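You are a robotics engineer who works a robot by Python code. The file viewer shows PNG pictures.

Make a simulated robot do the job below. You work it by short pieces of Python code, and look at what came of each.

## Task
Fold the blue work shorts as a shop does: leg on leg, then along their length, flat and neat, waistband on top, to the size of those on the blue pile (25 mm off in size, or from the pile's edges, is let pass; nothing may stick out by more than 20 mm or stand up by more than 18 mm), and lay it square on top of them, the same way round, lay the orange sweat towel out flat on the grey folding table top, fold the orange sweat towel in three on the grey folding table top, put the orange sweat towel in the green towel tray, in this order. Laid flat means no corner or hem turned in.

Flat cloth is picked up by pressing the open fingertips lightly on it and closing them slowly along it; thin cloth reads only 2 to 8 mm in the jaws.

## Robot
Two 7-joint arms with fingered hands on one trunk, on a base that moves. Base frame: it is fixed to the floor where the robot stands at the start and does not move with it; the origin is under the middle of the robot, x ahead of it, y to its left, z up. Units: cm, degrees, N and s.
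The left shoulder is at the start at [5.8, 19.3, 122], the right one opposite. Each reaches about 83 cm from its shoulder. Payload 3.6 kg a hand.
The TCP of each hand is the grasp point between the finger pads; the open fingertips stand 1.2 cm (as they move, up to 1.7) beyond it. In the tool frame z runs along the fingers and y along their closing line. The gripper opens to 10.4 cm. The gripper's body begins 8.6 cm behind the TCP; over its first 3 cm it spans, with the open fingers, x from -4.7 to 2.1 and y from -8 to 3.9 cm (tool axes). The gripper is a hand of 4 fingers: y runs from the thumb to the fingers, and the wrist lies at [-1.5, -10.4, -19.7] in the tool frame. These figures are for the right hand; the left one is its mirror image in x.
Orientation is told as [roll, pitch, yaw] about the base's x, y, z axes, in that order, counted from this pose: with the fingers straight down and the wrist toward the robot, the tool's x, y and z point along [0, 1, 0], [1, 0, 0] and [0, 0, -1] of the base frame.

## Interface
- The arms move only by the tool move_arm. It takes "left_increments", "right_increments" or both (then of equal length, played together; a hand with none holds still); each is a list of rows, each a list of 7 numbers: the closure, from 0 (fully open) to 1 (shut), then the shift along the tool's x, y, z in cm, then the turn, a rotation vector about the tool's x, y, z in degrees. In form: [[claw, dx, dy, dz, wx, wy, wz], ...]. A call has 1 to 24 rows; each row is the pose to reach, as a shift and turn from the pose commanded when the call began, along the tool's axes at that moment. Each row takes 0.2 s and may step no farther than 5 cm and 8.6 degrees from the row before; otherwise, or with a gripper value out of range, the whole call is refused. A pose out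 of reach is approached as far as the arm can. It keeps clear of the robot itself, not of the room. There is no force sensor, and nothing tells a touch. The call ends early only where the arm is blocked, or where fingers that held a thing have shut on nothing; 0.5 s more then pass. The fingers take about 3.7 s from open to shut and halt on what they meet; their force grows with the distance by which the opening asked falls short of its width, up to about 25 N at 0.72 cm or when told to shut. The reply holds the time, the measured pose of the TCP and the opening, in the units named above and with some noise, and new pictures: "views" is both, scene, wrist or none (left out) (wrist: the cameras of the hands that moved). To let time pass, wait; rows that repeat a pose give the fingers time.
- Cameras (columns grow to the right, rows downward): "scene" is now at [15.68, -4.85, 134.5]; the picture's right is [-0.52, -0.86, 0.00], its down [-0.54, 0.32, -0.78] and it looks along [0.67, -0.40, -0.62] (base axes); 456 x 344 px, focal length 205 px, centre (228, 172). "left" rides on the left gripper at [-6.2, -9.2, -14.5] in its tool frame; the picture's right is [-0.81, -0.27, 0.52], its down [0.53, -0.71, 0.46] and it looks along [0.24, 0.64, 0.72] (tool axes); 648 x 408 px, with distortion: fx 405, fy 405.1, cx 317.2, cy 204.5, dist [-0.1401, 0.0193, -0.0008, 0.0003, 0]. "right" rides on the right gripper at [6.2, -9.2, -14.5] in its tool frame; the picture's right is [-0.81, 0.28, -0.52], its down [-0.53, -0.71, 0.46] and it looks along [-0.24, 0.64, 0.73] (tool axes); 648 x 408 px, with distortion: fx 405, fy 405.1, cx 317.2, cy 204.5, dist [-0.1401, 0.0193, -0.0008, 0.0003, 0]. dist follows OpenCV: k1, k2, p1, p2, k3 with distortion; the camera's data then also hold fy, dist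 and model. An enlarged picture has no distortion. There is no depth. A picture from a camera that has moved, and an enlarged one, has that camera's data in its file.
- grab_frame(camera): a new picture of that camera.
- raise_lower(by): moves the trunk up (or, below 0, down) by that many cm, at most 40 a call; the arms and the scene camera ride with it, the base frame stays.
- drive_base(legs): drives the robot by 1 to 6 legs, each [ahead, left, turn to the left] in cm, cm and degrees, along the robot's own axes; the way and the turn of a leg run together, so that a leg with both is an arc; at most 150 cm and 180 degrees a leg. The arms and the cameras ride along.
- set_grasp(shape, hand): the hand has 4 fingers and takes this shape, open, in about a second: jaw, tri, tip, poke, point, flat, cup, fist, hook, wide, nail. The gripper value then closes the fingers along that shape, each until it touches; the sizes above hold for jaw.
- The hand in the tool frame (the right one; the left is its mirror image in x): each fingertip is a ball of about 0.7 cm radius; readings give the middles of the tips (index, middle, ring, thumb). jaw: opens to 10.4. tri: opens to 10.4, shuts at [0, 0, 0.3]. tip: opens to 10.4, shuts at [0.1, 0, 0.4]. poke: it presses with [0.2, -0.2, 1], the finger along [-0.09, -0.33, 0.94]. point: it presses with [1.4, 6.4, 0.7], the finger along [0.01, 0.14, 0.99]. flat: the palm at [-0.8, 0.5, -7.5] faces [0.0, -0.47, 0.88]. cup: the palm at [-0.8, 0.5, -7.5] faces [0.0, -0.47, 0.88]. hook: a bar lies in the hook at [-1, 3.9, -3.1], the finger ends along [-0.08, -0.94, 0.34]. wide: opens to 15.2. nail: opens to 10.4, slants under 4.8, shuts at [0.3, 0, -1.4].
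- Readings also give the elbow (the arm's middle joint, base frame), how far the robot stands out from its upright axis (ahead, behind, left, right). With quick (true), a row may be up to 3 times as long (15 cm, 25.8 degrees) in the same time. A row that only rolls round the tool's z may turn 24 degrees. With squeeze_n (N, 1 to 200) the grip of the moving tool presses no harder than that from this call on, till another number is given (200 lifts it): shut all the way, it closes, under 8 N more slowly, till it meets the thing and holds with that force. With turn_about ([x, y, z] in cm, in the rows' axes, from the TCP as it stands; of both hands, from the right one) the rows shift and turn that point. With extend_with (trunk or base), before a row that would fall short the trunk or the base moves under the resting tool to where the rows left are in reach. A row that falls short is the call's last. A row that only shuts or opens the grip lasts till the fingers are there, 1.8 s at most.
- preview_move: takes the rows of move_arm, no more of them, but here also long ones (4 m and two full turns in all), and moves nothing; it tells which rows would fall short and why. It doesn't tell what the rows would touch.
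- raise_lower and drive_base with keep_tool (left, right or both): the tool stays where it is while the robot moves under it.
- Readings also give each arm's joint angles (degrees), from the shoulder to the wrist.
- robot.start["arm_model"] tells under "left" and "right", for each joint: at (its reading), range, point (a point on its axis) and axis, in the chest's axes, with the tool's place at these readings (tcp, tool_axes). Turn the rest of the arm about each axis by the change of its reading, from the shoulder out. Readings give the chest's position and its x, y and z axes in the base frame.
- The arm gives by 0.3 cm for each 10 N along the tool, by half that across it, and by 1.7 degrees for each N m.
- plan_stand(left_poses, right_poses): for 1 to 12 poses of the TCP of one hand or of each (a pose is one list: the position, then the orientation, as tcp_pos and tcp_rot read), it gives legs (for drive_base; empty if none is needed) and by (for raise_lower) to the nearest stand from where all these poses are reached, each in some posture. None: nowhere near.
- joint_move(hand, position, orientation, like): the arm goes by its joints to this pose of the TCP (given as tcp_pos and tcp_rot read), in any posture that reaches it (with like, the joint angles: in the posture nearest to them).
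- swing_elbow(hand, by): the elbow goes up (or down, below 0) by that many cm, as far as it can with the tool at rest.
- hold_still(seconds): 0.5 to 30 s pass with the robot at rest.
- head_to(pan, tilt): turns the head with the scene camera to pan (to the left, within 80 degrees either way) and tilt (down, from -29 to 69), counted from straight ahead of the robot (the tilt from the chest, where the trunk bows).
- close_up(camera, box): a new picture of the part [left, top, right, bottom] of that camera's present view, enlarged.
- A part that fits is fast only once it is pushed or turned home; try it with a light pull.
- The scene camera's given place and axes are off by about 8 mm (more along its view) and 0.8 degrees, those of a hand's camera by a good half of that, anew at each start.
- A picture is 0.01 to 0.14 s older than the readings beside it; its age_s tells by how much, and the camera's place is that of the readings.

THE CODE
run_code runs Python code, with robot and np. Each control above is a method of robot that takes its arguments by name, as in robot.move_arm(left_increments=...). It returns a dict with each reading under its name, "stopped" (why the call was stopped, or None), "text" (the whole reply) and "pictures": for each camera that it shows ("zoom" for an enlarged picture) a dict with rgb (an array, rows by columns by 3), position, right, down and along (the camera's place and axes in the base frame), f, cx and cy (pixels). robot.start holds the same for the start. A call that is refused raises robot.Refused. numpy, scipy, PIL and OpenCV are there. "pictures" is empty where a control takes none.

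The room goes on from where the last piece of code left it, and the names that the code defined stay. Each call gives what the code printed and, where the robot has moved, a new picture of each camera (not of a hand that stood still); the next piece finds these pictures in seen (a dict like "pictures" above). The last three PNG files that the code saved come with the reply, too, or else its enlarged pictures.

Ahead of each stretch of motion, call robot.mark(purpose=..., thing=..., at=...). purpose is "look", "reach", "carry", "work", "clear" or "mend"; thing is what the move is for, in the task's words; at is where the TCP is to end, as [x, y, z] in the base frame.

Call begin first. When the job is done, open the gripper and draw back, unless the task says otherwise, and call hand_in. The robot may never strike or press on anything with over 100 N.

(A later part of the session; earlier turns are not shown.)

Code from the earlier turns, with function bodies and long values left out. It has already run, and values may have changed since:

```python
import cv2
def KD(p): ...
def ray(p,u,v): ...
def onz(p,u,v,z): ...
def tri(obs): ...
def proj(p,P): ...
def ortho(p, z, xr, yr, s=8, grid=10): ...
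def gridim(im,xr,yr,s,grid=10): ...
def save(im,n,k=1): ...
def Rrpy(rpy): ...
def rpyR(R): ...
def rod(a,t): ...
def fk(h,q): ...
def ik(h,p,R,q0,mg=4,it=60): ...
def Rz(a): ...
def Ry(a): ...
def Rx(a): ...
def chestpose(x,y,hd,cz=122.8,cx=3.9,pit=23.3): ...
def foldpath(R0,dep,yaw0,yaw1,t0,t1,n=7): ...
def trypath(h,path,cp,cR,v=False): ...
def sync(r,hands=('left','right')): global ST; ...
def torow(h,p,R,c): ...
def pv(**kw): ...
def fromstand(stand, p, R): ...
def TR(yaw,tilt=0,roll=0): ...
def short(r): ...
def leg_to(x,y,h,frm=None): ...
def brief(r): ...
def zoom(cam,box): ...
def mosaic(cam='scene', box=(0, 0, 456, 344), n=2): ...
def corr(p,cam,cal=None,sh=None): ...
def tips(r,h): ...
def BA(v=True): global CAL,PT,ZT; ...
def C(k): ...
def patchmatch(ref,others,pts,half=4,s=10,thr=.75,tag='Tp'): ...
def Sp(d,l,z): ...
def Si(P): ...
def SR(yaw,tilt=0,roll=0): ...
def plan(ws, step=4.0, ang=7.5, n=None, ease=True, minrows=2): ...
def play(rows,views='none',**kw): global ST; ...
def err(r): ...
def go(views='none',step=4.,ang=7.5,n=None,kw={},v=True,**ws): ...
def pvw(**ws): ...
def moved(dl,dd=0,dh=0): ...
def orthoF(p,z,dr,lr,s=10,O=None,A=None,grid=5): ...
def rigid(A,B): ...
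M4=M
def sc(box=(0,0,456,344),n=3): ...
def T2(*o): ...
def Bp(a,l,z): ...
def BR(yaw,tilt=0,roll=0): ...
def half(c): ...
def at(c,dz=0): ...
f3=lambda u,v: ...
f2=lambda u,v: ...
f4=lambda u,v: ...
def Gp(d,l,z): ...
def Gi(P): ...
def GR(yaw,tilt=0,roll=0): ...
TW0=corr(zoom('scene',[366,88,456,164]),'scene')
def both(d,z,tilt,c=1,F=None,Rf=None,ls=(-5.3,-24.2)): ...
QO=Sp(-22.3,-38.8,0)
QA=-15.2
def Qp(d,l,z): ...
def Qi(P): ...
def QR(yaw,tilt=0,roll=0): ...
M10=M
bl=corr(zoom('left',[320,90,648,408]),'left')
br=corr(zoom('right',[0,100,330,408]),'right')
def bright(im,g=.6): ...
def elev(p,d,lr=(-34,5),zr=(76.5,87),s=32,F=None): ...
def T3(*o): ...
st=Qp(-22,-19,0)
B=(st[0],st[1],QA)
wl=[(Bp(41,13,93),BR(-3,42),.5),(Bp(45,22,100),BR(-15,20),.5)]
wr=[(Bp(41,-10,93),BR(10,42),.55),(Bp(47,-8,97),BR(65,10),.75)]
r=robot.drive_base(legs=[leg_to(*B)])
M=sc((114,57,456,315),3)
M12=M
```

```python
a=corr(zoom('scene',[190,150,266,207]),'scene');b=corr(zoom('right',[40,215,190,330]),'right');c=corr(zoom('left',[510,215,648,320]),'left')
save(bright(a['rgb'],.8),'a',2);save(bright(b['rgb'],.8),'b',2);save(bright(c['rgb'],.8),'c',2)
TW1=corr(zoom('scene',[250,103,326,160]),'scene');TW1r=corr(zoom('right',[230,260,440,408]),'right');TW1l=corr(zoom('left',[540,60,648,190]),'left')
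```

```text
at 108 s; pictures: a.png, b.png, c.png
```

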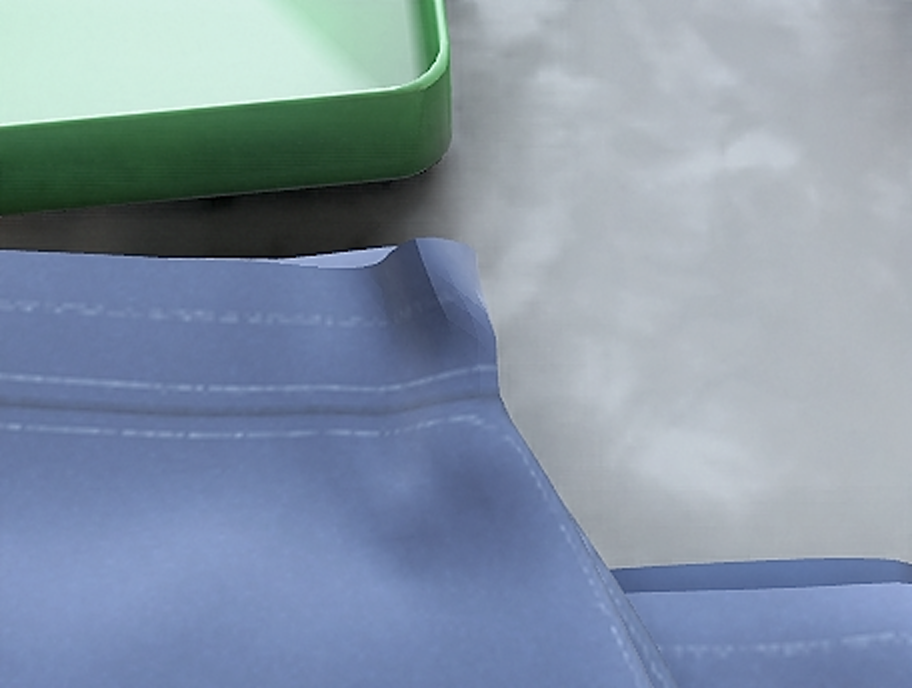

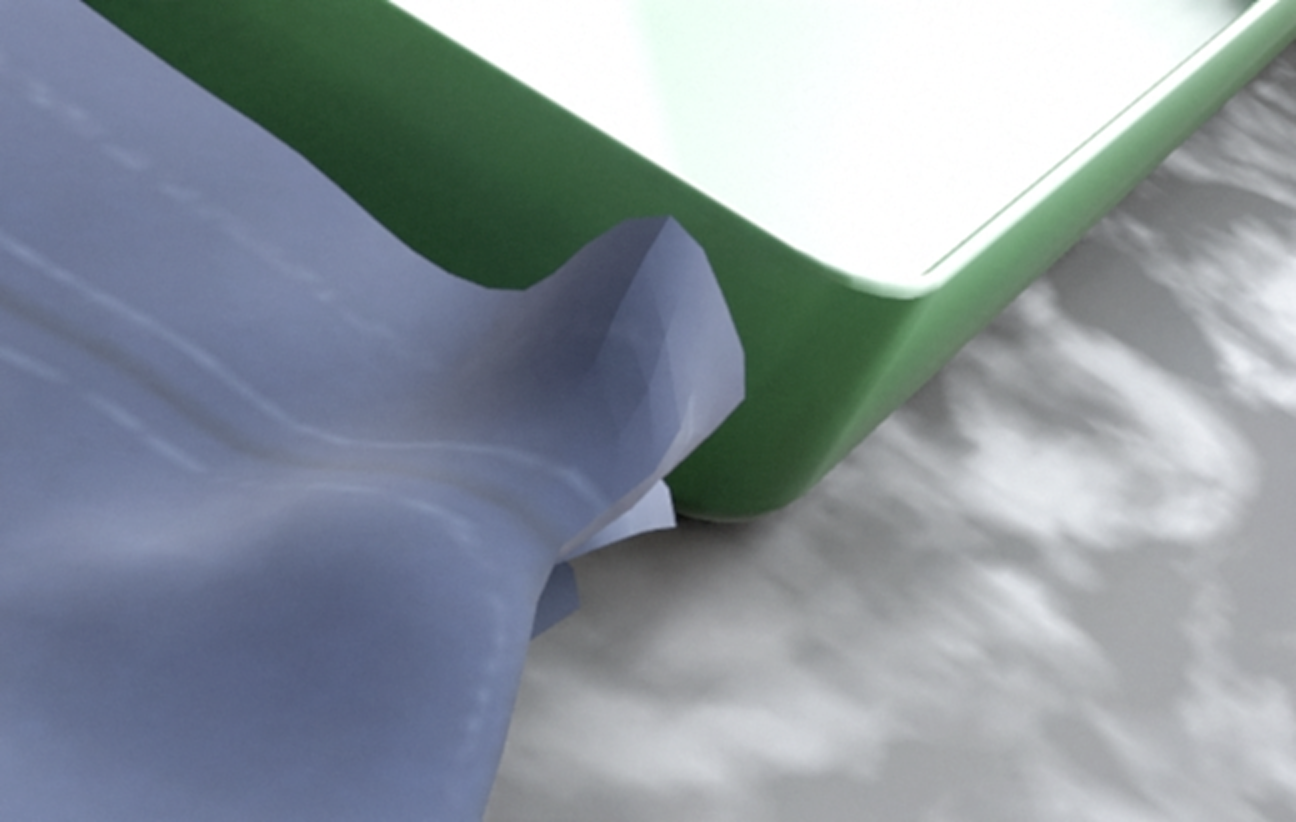

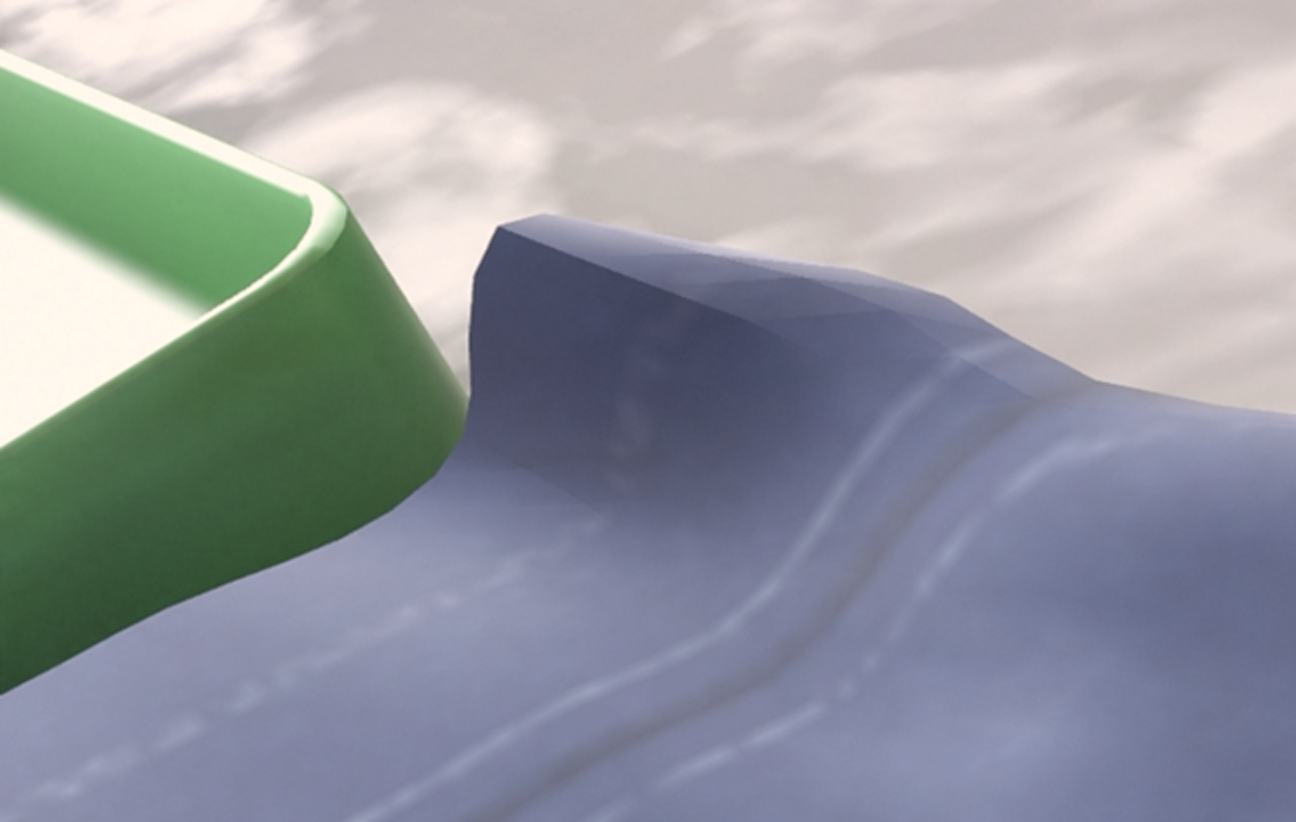

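```python
_go=go
def go(views='none',step=4.,ang=7.5,n=None,kw={},v=True,check=True,**ws):
    rows=plan(ws,step,ang,n)
    if check:
        N=len(next(iter(rows.values())));idx=np.unique(np.linspace(0,N-1,min(N,24)).round().astype(int))
        s=pvw(**{h:[x[i] for i in idx] for h,x in rows.items()})
        if s!='OK': raise RuntimeError('preview: '+s)
    r=play(rows,views,**kw)
    if v:brief(r);err(r)
    if r['stopped'] or 'short' in r['text']: raise RuntimeError('stopped: '+r['text'][:600])
    return r
Rr=QR(92,0);yv=Rr[:,1];F=Qp(25.0,-11.3,83.0)
for wr in([(Bp(50,-8,93),BR(30,20),.65),(at(.82,5),Rr,.82),(at(.82,0),Rr,.82)],[(Bp(52,-8,93),BR(20,10),.65),(at(.82,5),Rr,.82),(at(.82,0),Rr,.82)]):
    wl=[(Bp(48,20,96),BR(-8,25),.5),(Bp(50,24,98),BR(-15,15),.5),(Bp(50,24,98),BR(-15,15),.5)]
    print(pvw(left=wl,right=wr+[(at(.3,0),Rr,.3)]))
```

```text
REF give rows for one hand, or as many for the one as for the other
REF give rows for one hand, or as many for the one as for the other
at 108 s; pictures: none, as the robot has not moved
```

```python
wr=[(Bp(51,-8,93),BR(25,15),.65),(at(.82,5),Rr,.82),(at(.82,0),Rr,.82)]
wl=[(Bp(48,19,95),BR(-8,28),.5),(Bp(51,24,98),BR(-15,15),.5),(Bp(51,24,98),BR(-15,15),.5)]
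print(pvw(left=wl+wl[-1:],right=wr+[(at(.3,0),Rr,.3)]))
r=go(left=wl,right=wr,step=2.5,views='both')
```

```text
left hand would fall short: row 1 (row 1: joint 4 at its end (1 is at the shoulder); short by 9.3 cm and 15.0 degrees; another posture of the arm reaches the last pose; with extend_with the robot looks for a place from which the rows are in reach)
t 112.2 stop None base [23.74, -42.67, -15.1] chest [28.03, -43.71, 120.57] 25.6
  left [79.21, -32.78, 98.07] [-0.1, -15.2, -30.0] gap 5.11 q [60.0, 71.1, -37.8, 126.1, 45.6, -54.1, 40.0] elb [50.7, 0.1, 111.3]
  right [70.39, -48.68, 83.08] [0.0, -0.2, 77.0] gap 1.97 q [85.4, 21.6, -77.8, 85.6, 83.8, -56.9, -37.6] elb [47.7, -78.2, 105.1]
  ! left joints allow a turn about the tool's z of: [210.0, -120.0]
  ! right joints allow a turn about the tool's z of: [130.0, -90.0]
   left err [ 0.02 -0.02  0.07] rot [-0.2 -0.1  0.1] gap 5.11 tipz [98.62 98.63 98.9  96.93] [[-0.63, 3.39, 0.35], [1.08, 3.33, 0.32], [2.81, 3.29, 0.03], [-0.02, -3.36, 0.27]]
   right err [-0.02  0.04  0.08] rot [ 0.2 -0.   0.2] gap 1.97 tipz [82.62 82.66 83.16 82.82] [[0.62, 1.62, 0.47], [-1.14, 1.7, 0.43], [-2.68, 1.7, -0.07], [0.0, -1.65, 0.25]]
at 112 s; pictures: scene, right, left
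```

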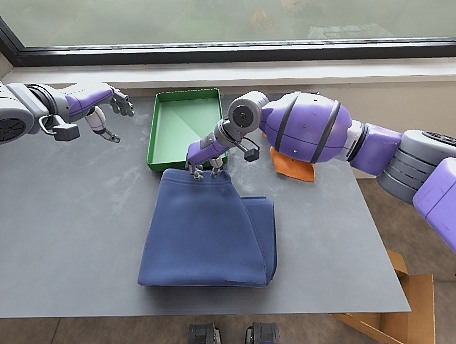

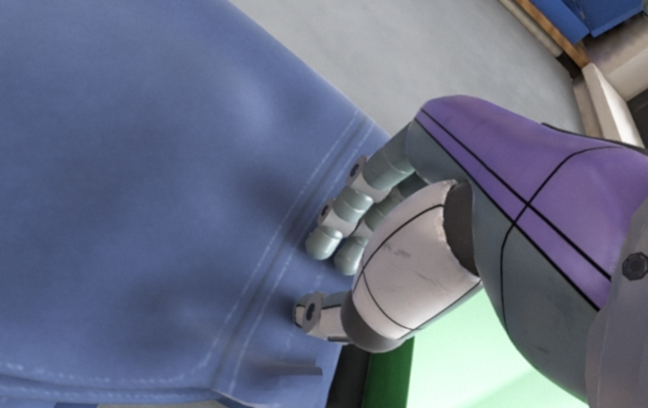

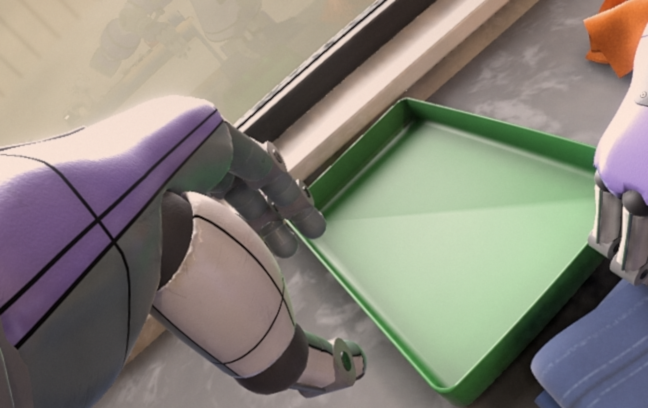

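```python
F=Qp(25.5,-11.3,82.45)
r=play({'right':[(at(.82,.3),Rr,.82),(at(.82,0),Rr,.82)]+[(at(c),Rr,c) for c in np.linspace(.79,.44,12)]},views='both');err(r)
a=corr(zoom('scene',[180,140,256,197]),'scene');save(bright(a['rgb'],.8),'a',2)
```

```text
left err [-0.05  0.03  0.07] rot [-0.2 -0.1  0.1] gap 5.11 tipz [98.62 98.63 98.9  96.93] [[-0.63, 3.39, 0.35], [1.08, 3.33, 0.32], [2.81, 3.29, 0.03], [-0.02, -3.36, 0.27]]
   right err [0.09 0.17 0.38] rot [ 0.3 -0.3  0.3] gap 5.53 tipz [82.42 82.46 82.88 82.52] [[0.61, 3.6, 0.43], [-1.15, 3.56, 0.4], [-2.81, 3.76, -0.01], [-0.01, -3.49, 0.29]]
at 115 s; pictures: scene, right, a.png
```

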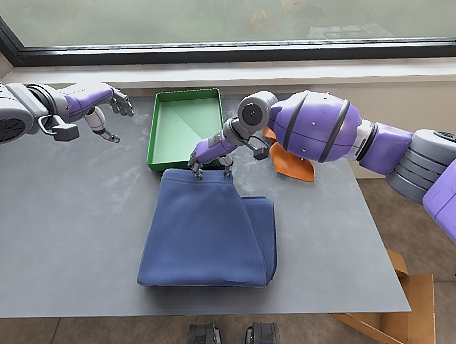

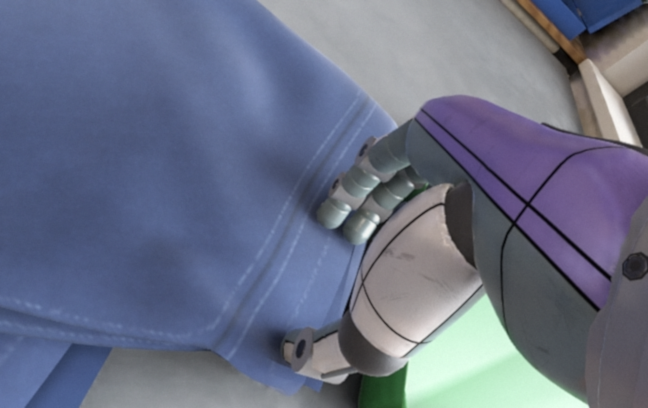

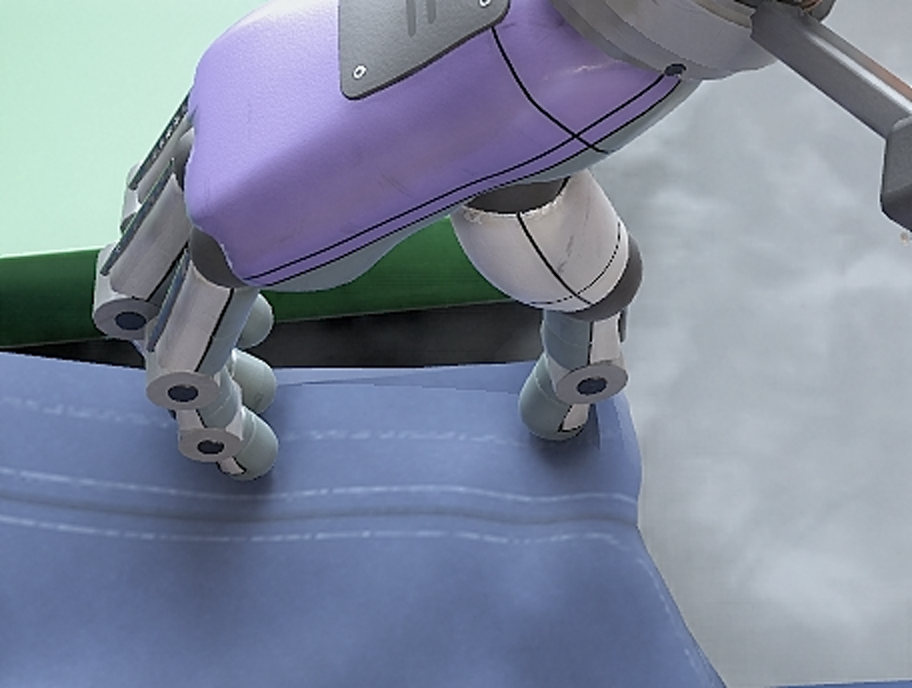

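```python
rows={'right':[(at(c,0),Rr,c) for c in np.linspace(.415,.24,8)]+[(at(.24,dz),Rr,.24) for dz in(.4,1.5,3.5,6,8,9)]}
r=play(rows,views='both');err(r)
a=corr(zoom('scene',[190,150,266,207]),'scene');save(bright(a['rgb'],.8),'a',2)
b=corr(zoom('right',[150,270,370,408]),'right');save(b['rgb'],'b',2)
```

```text
left err [-0.02  0.01  0.06] rot [-0.1 -0.   0.1] gap 5.11 tipz [98.61 98.62 98.88 96.92] [[-0.63, 3.39, 0.35], [1.08, 3.33, 0.32], [2.81, 3.29, 0.03], [-0.02, -3.36, 0.27]]
   right err [-0.02  0.02  0.01] rot [ 0.1 -0.1  0.2] gap 8.04 tipz [91.08 91.11 91.48 91.12] [[0.68, 4.59, 0.39], [-1.01, 4.71, 0.36], [-2.81, 4.66, -0.01], [-0.06, -4.68, 0.33]]
at 119 s; pictures: scene, right, a.png, b.png
```

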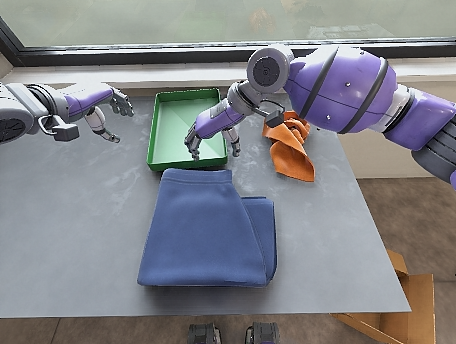

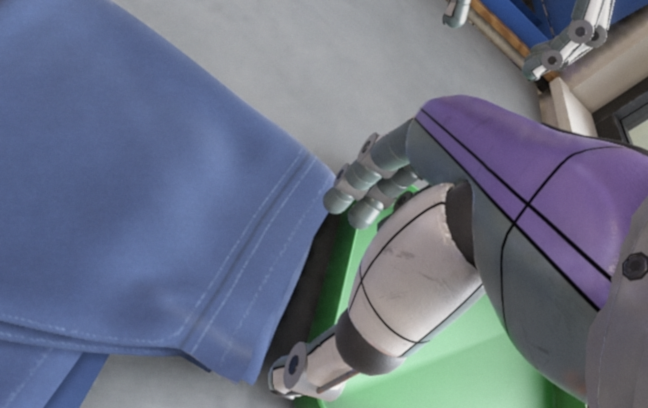

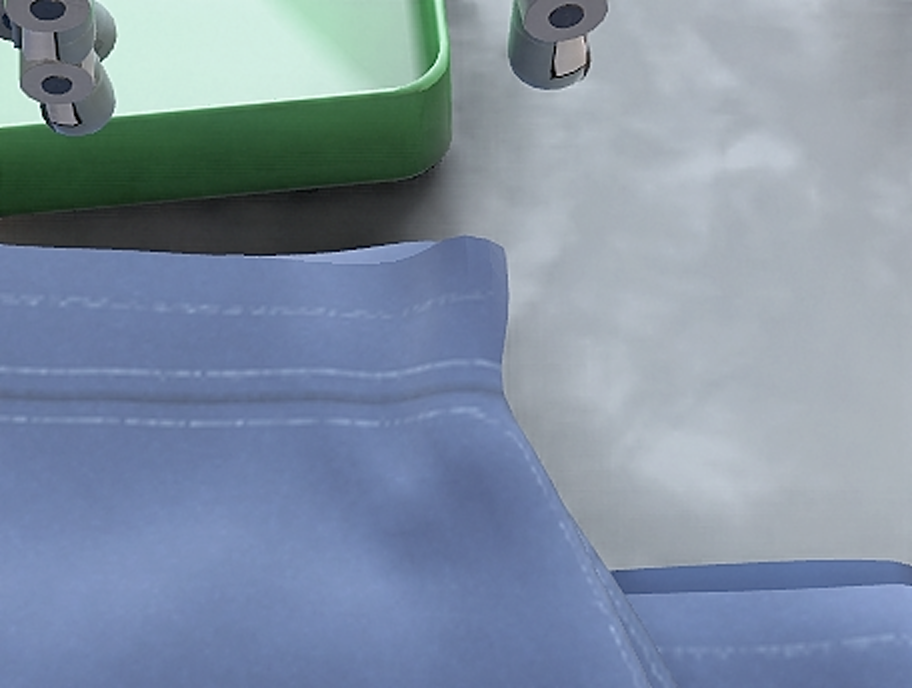

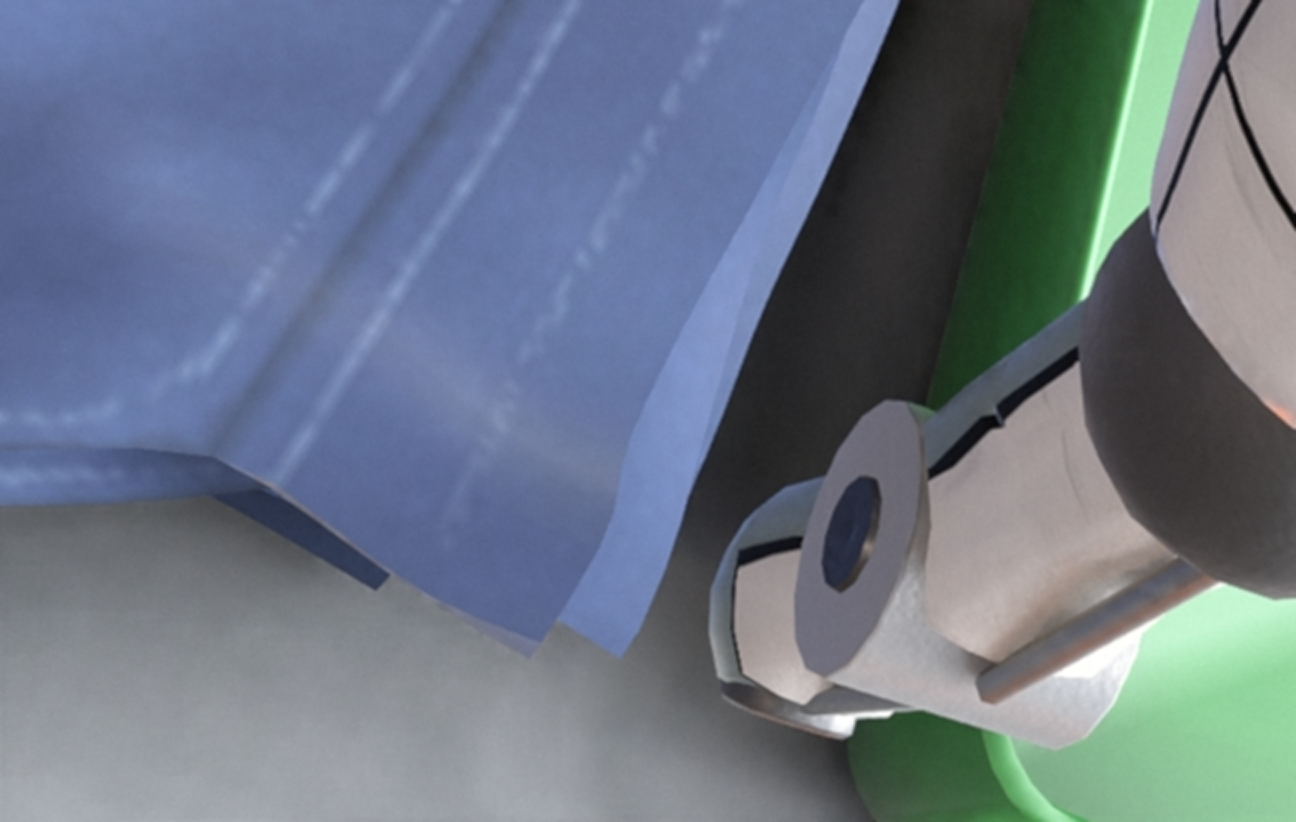

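```python
print('corner',T3((a,506/2,256/2),(b,541/2,642/2)),'hump',T3((a,467/2,236/2),(b,611/2,510/2)),'junction',T3((a,502/2,388/2),(b,216/2,457/2)))
M=sc((114,143,342,315),2);o=orthoF(M,82.2,(-5,33),(-35,5),s=20,O=QO,A=QA)
pile=[(0,0),(26.4,.6),(26.4,-18.6),(22,-18.8),(19.5,-20.8),(19.7,-29.3),(-.2,-27.5)]
cv2.polylines(o,[np.array([[(5-l)*20,(33-d)*20] for d,l in pile],np.int32)],True,(255,0,0),1)
save(o,'o1');save(bright(TW1['rgb'],.8),'a',2);save(bright(TW1r['rgb'],.8),'b',2)
```

```text
corner (array([ 26.5, -19.8,  82.7]), [0.0, 0.0]) hump (array([ 26.1, -18.9,  84.2]), [0.07, 0.07]) junction (array([ 22.6, -19.8,  83. ]), [0.13, 0.13])
at 119 s; pictures: o1.png, a.png, b.png
```

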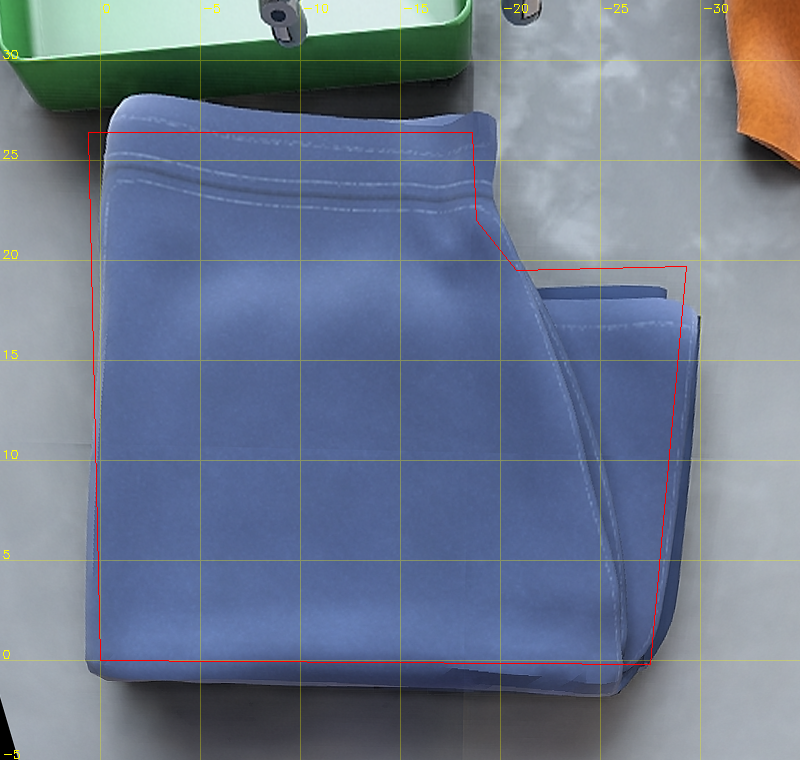

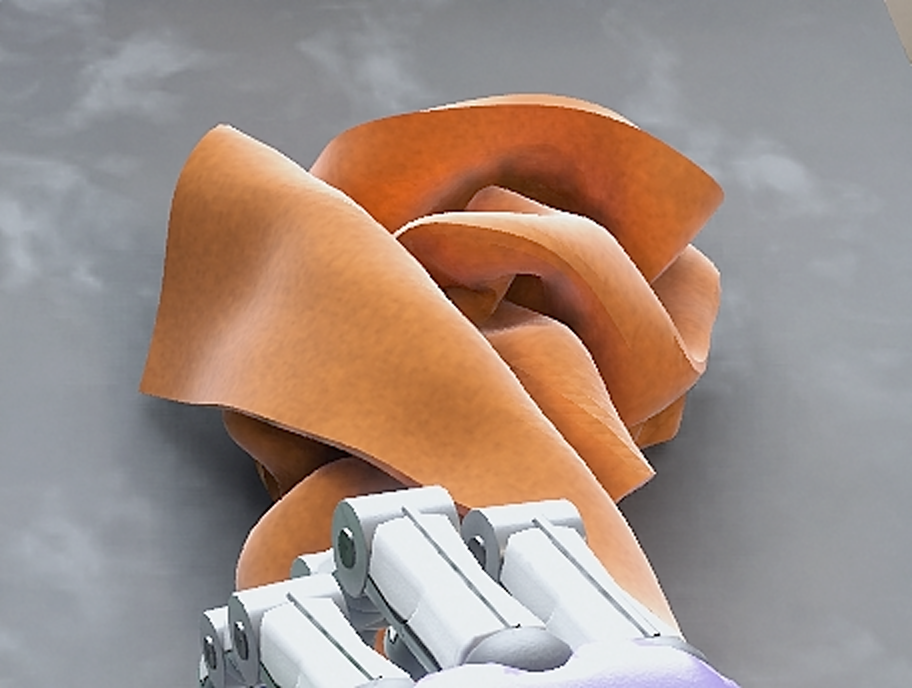

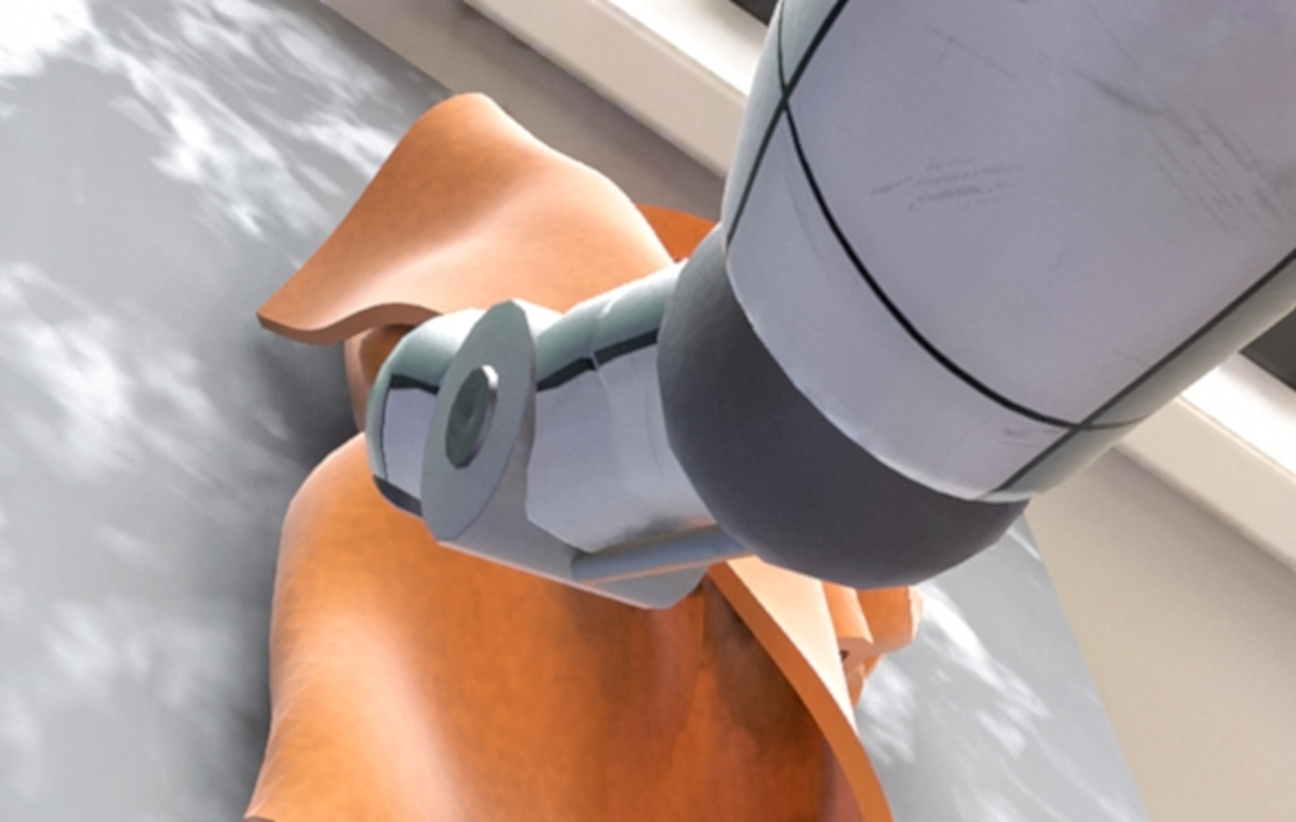

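```python
def curvematch(p1,pts1,p2,poly2,conv=None):
    conv=conv or Qi
    poly2=np.array(poly2,float);t=np.linspace(0,len(poly2)-1,200);P=np.stack([np.interp(t,np.arange(len(poly2)),poly2[:,i]) for i in(0,1)],1)
    R2=[ray(p2,*q) for q in P]
    for q in pts1:
        o,d=ray(p1,*q);e=[np.dot(o2-o,np.cross(d,d2))/np.linalg.norm(np.cross(d,d2)) for o2,d2 in R2];e=np.array(e)
        ks=list(np.where(e[:-1]*e[1:]<=0)[0]) or [np.argmin(abs(e))]
        print(q,[(conv(tri([(p1,*q),(p2,*P[k])])[0]).round(1).tolist(),round(abs(e[k]),2)) for k in ks])
curvematch(a,np.array([(300,258),(370,264),(400,259),(430,246),(450,238),(467,236),(490,240),(506,256)])/2,b,np.array([(860,10),(800,125),(740,225),(680,335),(640,410),(622,470),(611,515),(585,570),(560,615),(541,642)])/2)
print(Qi(b['position']))
curvematch(a,np.array([(200,400),(380,398),(420,392),(460,386),(490,386)])/2,b,np.array([(515,0),(430,110),(350,230),(300,310),(260,385),(216,457)])/2)
```

```text
[150. 129.] [([26.6, -15.1, 82.6], np.float64(0.05))]
[185. 132.] [([26.5, -16.7, 82.4], np.float64(0.03))]
[200.  129.5] [([26.4, -17.4, 82.7], np.float64(0.0))]
[215. 123.] [([26.3, -18.1, 83.4], np.float64(0.0))]
[225. 119.] [([26.2, -18.6, 83.8], np.float64(0.0))]
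[233.5 118. ] [([26.2, -18.9, 83.9], np.float64(0.02))]
[245. 120.] [([26.3, -19.5, 83.6], np.float64(0.01))]
[253. 128.] [([26.5, -19.8, 82.7], np.float64(0.0))]
[ 19.34161529 -25.99155669 106.07300989]
[100. 200.] [([23.4, -12.9, 81.3], np.float64(0.52))]
[190. 199.] [([22.6, -16.9, 82.8], np.float64(0.01))]
[210. 196.] [([22.5, -17.8, 83.2], np.float64(0.0))]
[230. 193.] [([22.5, -18.7, 83.5], np.float64(0.0))]
[245. 193.] [([22.5, -19.4, 83.4], np.float64(0.01))]
at 119 s; pictures: none, as the robot has not moved
```

```python
TW2=corr(zoom('scene',[246,115,342,187]),'scene');save(bright(TW2['rgb'],.8),'a',3);save(bright(TW1l['rgb'],.8),'b',1)
print('A',T3((TW1,141/2,391/2),(TW1r,259/2,314/2),(TW0,173/2,297/2)))
print('fold',T3((TW1,222/2,125/2),(TW1r,478/2,93/2),(TW0,241/2,100/2)))
print('B',T3((TW0,820/2,643/2),(M10,1012,378)))
for n,uv in dict(fl=(170,146),fr=(419,127),nr=(452,400)).items(): print(n,Qi(onz(M12,*uv,83.3)).round(1))
for n,uv in dict(fl=(979,138),fr=(1305,181),nl=(971,470)).items(): print(n,Qi(onz(M4,*uv,83.3)).round(1))
print(T3((M12,170,146),(M4,979,138)),T3((M12,419,127),(M4,1305,181)))
save(orthoF(M12,83.3,(24,70),(-56,10),s=14,O=QO,A=QA),'o1')
```

```text
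A (array([ 43.8, -30.5,  78.4]), [0.08, 0.06, 0.03])
fold (array([ 48.6, -32.4,  83.8]), [0.14, 0.16, 0.02])
B (array([ 24.8, -43.5,  78.6]), [0.1, 0.1])
fl [61.6  7.2 83.3]
fr [ 63.5 -15.9  83.3]
nr [ 31.  -18.5  83.3]
fl [61.2  8.1 83.3]
fr [ 63.2 -14.8  83.3]
nl [29.   5.5 83.3]
(array([63.3,  7.9, 82.1]), [0.04, 0.04]) (array([ 65.3, -15.8,  82.1]), [0.01, 0.01])
at 119 s; pictures: a.png, b.png, o1.png
```

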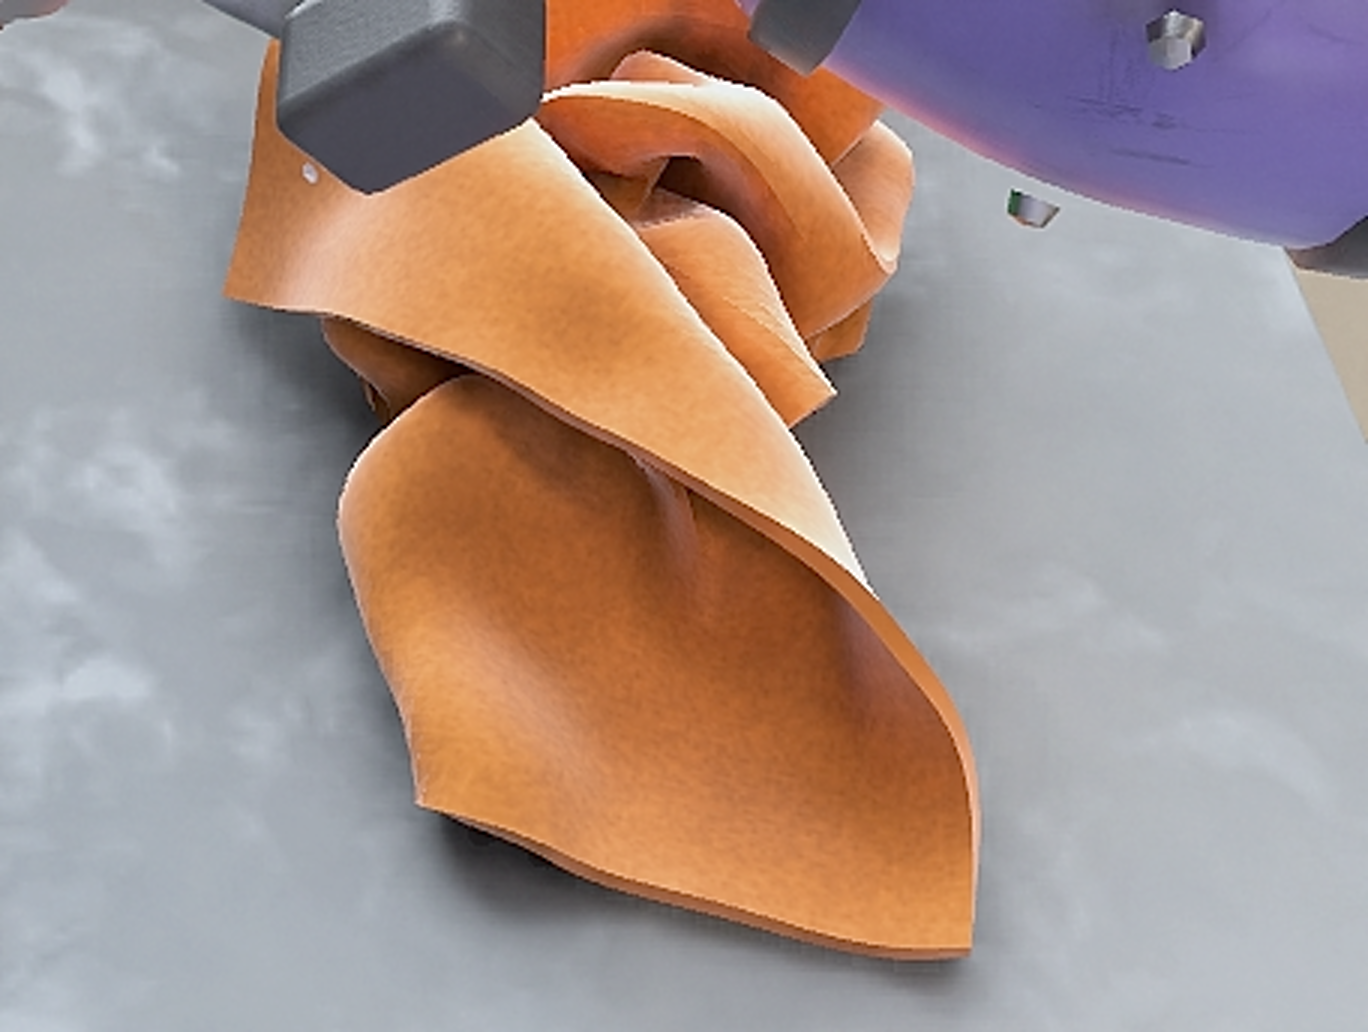

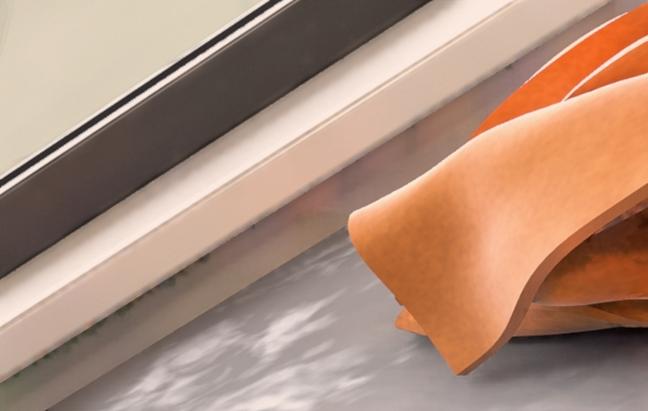

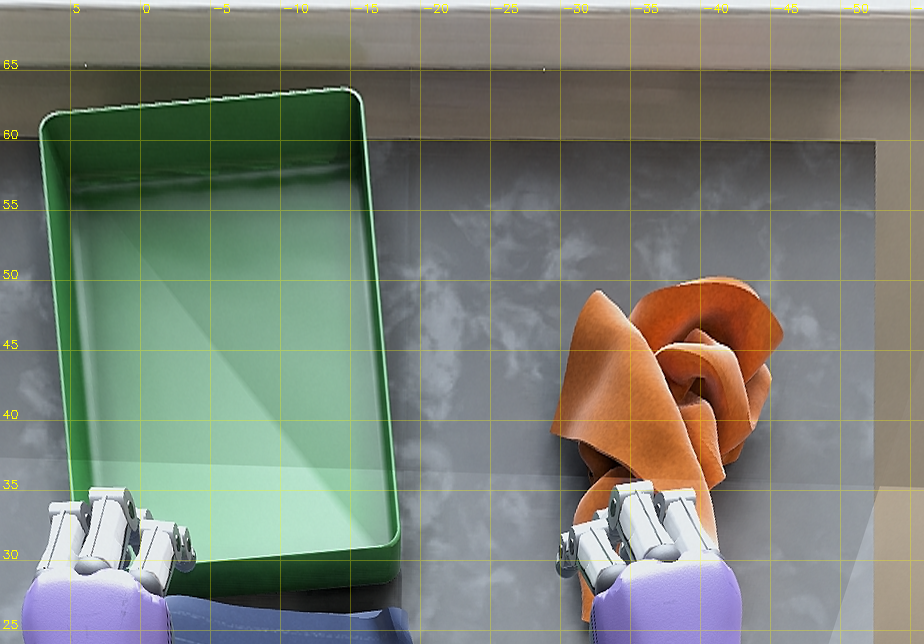

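```python
edge0=np.array([(173,297),(240,300),(300,296),(350,298),(420,308),(480,322),(540,342),(620,367),(690,392),(730,415),(770,455),(790,500),(803,570),(820,643)])/2
edge2=np.array([(226,295),(280,307),(330,311),(400,335),(470,362),(540,398),(620,440),(700,482),(790,530),(870,590),(930,660),(968,740),(980,820),(972,950)])/3
print('AB edge');curvematch(TW2,edge2,TW0,edge0)
print('left edge at A')
curvematch(TW1l,[(459,375),(440,352),(420,325),(400,297),(375,265),(355,238),(350,218)],TW1,np.array([(141,391),(150,360),(159,310),(165,260),(172,205),(190,165),(222,125)])/2)
print('near edge at A')
curvematch(TW1l,[(465,373),(490,352),(510,332),(522,300),(540,268),(580,230),(640,190)],TW1,np.array([(141,391),(180,401),(220,404),(280,420),(350,445),(420,483)])/2)
print('near edge at B')
curvematch(TW2,np.array([(972,950),(900,950),(800,925),(700,900),(600,878),(520,838),(420,803)])/3,TW0,np.array([(820,643),(760,643),(690,635),(620,622),(570,608),(520,587),(445,577)])/2)
print('peek corner',T3((TW1l,395,324),(TW0,148/2,195/2)))
```

```text
AB edge
[75.33333333 98.33333333] [([43.7, -30.5, 78.5], np.float64(0.05))]
[ 93.33333333 102.33333333] [([42.7, -31.6, 79.1], np.float64(0.02))]
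[110.         103.66666667] [([41.6, -32.4, 80.1], np.float64(0.0))]
[133.33333333 111.66666667] [([38.5, -33.2, 82.6], np.float64(0.0))]
[156.66666667 120.66666667] [([37.1, -34.4, 83.1], np.float64(0.0))]
[180.         132.66666667] [([35.9, -35.6, 83.3], np.float64(0.05))]
[206.66666667 146.66666667] [([34.5, -37.0, 83.6], np.float64(0.01))]
[233.33333333 160.66666667] [([33.3, -38.4, 83.6], np.float64(0.06))]
[263.33333333 176.66666667] [([32.1, -40.0, 83.5], np.float64(0.01))]
[290.         196.66666667] [([31.1, -41.7, 82.6], np.float64(0.09))]
[310. 220.] [([30.1, -43.0, 81.7], np.float64(0.07))]
[322.66666667 246.66666667] [([28.9, -43.9, 80.4], np.float64(0.08))]
[326.66666667 273.33333333] [([27.6, -44.1, 79.5], np.float64(0.14))]
[324.         316.66666667] [([24.9, -43.5, 78.7], np.float64(0.13))]
left edge at A
(459, 375) [([44.8, -30.7, 78.0], np.float64(0.01))]
(440, 352) [([45.6, -31.0, 78.7], np.float64(0.01))]
(420, 325) [([46.0, -31.1, 79.8], np.float64(0.01))]
(400, 297) [([46.2, -31.1, 81.0], np.float64(0.0))]
(375, 265) [([46.6, -31.1, 82.3], np.float64(0.02))]
(355, 238) [([47.8, -31.6, 83.2], np.float64(0.18))]
(350, 218) [([46.6, -31.3, 84.3], np.float64(0.23))]
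near edge at A
(465, 373) [([43.8, -30.5, 78.4], np.float64(0.0))]
(490, 352) [([42.9, -31.0, 79.0], np.float64(0.02))]
(510, 332) [([42.2, -31.5, 79.6], np.float64(0.02))]
(522, 300) [([41.0, -31.6, 80.8], np.float64(0.01))]
(540, 268) [([39.9, -31.9, 81.9], np.float64(0.01))]
(580, 230) [([38.7, -32.5, 82.7], np.float64(0.02))]
(640, 190) [([37.5, -33.6, 83.3], np.float64(0.01))]
near edge at B
[324.         316.66666667] [([25.1, -43.6, 78.4], np.float64(0.01))]
[300.         316.66666667] [([24.6, -41.8, 79.3], np.float64(0.01))]
[266.66666667 308.33333333] [([25.9, -40.4, 78.1], np.float64(0.01))]
[233.33333333 300.        ] [([26.5, -38.4, 78.3], np.float64(0.02))]
[200.         292.66666667] [([26.5, -36.2, 79.1], np.float64(0.02))]
[173.33333333 279.33333333] [([27.5, -34.7, 79.3], np.float64(0.01))]
[140.         267.66666667] [([28.6, -32.8, 78.9], np.float64(0.02))]
peek corner (array([ 48.7, -31.6,  79.2]), [0.04, 0.04])
at 119 s; pictures: none, as the robot has not moved
```

```python
for yaw in(-55,-65,-80):
    wr=[(Qp(27,-30,95),QR(15,0),.45),(Qp(28,-43.5,88),QR(yaw,0),.6),(Qp(28,-43.5,79.3),QR(yaw,0),.6)]
    rows=plan(dict(right=wr))['right'];idx=np.unique(np.linspace(0,len(rows)-1,24).round().astype(int))
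    print(yaw,len(rows),pv(right=[rows[i][:2] for i in idx])['text'][:500])
    for hd in(-15,-30):
        st=Qp(-22,-19,0);B=(st[0],st[1],QA+hd)
        print('  hd',hd,pvw(right=[fromstand(B,*rows[i][:2]) for i in idx]))
```

```text
-55 25 every row is in reach
right fingertips at the last pose, as now bent (base frame): [[67.3, -83.1, 78.9], [65.8, -83.7, 78.9], [64.2, -84.3, 79.3], [63.6, -74.5, 79.0]]
  hd -15 OK
  hd -30 OK
-65 26 every row is in reach
right fingertips at the last pose, as now bent (base frame): [[66.6, -83.4, 78.9], [64.9, -83.8, 78.9], [63.3, -84.0, 79.3], [64.4, -74.3, 79.0]]
  hd -15 OK
  hd -30 OK
-80 29 every row is in reach
right fingertips at the last pose, as now bent (base frame): [[65.4, -83.6, 78.9], [63.7, -83.5, 78.9], [62.0, -83.4, 79.3], [65.6, -74.3, 79.0]]
  hd -15 OK
  hd -30 OK
at 119 s; pictures: scene
```

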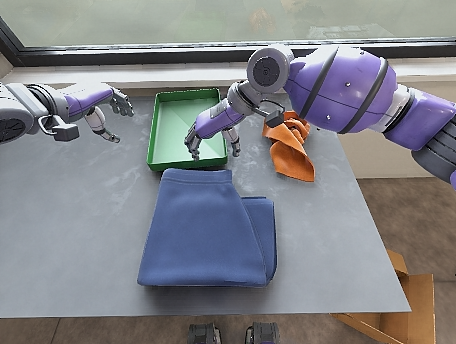

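```python
robot.mark(purpose='reach',thing='orange sweat towel',at=Qp(27.8,-43.5,79.3).round(1).tolist())
r=go(right=[(Qp(26,-30,95),QR(15,0),.45),(Qp(27.3,-43,89),QR(-66,-2),.58),(Qp(27.7,-43.5,84),QR(-78,-3),.6)],views='both')
a=corr(zoom('scene',[260,115,356,187]),'scene');save(bright(a['rgb'],.8),'a',2)
```

```text
t 124.9 stop None base [23.74, -42.67, -15.1] chest [28.01, -43.71, 120.6] 25.6
  left [79.16, -32.75, 98.06] [-0.1, -15.2, -30.0] gap 5.11 q [59.9, 71.2, -37.8, 126.2, 45.5, -54.0, 40.1] elb [50.7, 0.1, 111.3]
  right [64.94, -78.86, 83.99] [0.2, 3.1, -93.0] gap 4.14 q [85.1, 42.2, -77.8, 101.2, 41.7, -109.3, 131.9] elb [40.9, -86.7, 107.6]
  ! right joints allow a turn about the tool's z of: [50.0, -110.0]
   left err [-0.03  0.01  0.06] rot [-0.2 -0.1  0.1] gap 5.11 tipz [98.61 98.62 98.89 96.92] [[-0.63, 3.39, 0.35], [1.08, 3.33, 0.32], [2.81, 3.29, 0.03], [-0.02, -3.36, 0.27]]
   right err [-0.01  0.02 -0.01] rot [ 0.1 -0.2  0.2] gap 4.14 tipz [83.44 83.5  83.81 83.82] [[0.7, 2.81, 0.4], [-1.07, 2.79, 0.34], [-2.69, 2.91, 0.01], [-0.05, -2.84, 0.32]]
at 125 s; pictures: scene, right, a.png
```

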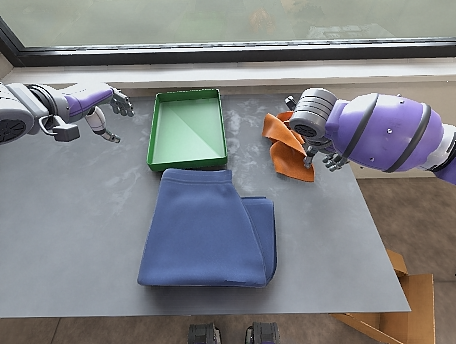

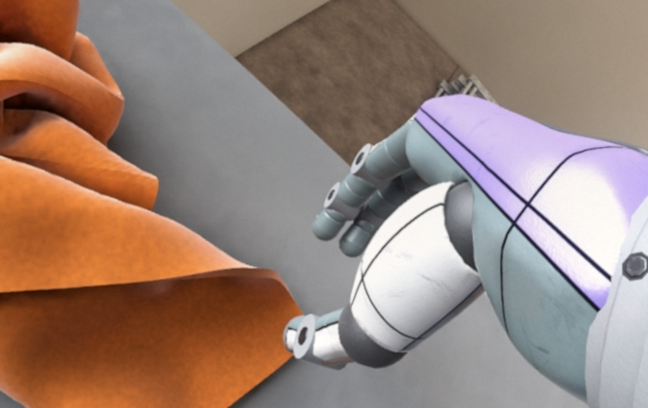

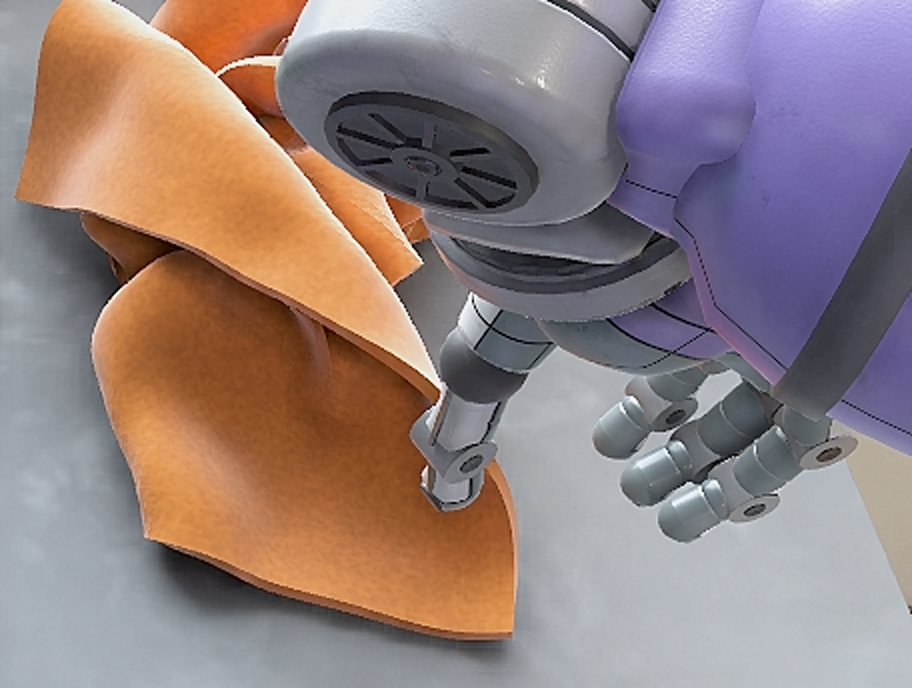

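```python
pB=Qp(27.7,-43.5,79.3);RB=QR(-78,-3)
r=go(right=[(pB,RB,.6)],step=1.6,v=False);err(r)
r=play({'right':[(pB,RB,c) for c in np.r_[np.linspace(.635,1,11),1]]},views='both');err(r)
a=corr(zoom('scene',[260,115,356,187]),'scene');save(bright(a['rgb'],.8),'a',2)
```

```text
left err [-0.03  0.    0.06] rot [-0.2 -0.1  0.1] gap 5.11 tipz [98.61 98.62 98.89 96.92] [[-0.63, 3.39, 0.35], [1.08, 3.33, 0.32], [2.81, 3.29, 0.03], [-0.02, -3.36, 0.27]]
   right err [ 0.06 -0.01  0.09] rot [ 0.1 -0.2  0.3] gap 4.15 tipz [78.84 78.9  79.21 79.22] [[0.7, 2.81, 0.4], [-1.07, 2.79, 0.34], [-2.69, 2.91, 0.01], [-0.05, -2.84, 0.32]]
   left err [-0.03  0.01  0.06] rot [-0.1 -0.   0.1] gap 5.11 tipz [98.61 98.62 98.88 96.92] [[-0.63, 3.39, 0.35], [1.08, 3.33, 0.32], [2.81, 3.29, 0.03], [-0.02, -3.36, 0.27]]
   right err [-0.02  0.    0.08] rot [ 0.1 -0.2  0.3] gap 0.58 tipz [78.95 79.06 79.31 79.43] [[0.7, 0.9, 0.38], [-1.04, 0.97, 0.26], [-2.73, 0.51, 0.03], [0.06, -0.28, -0.03]]
at 130 s; pictures: scene, right, a.png
```

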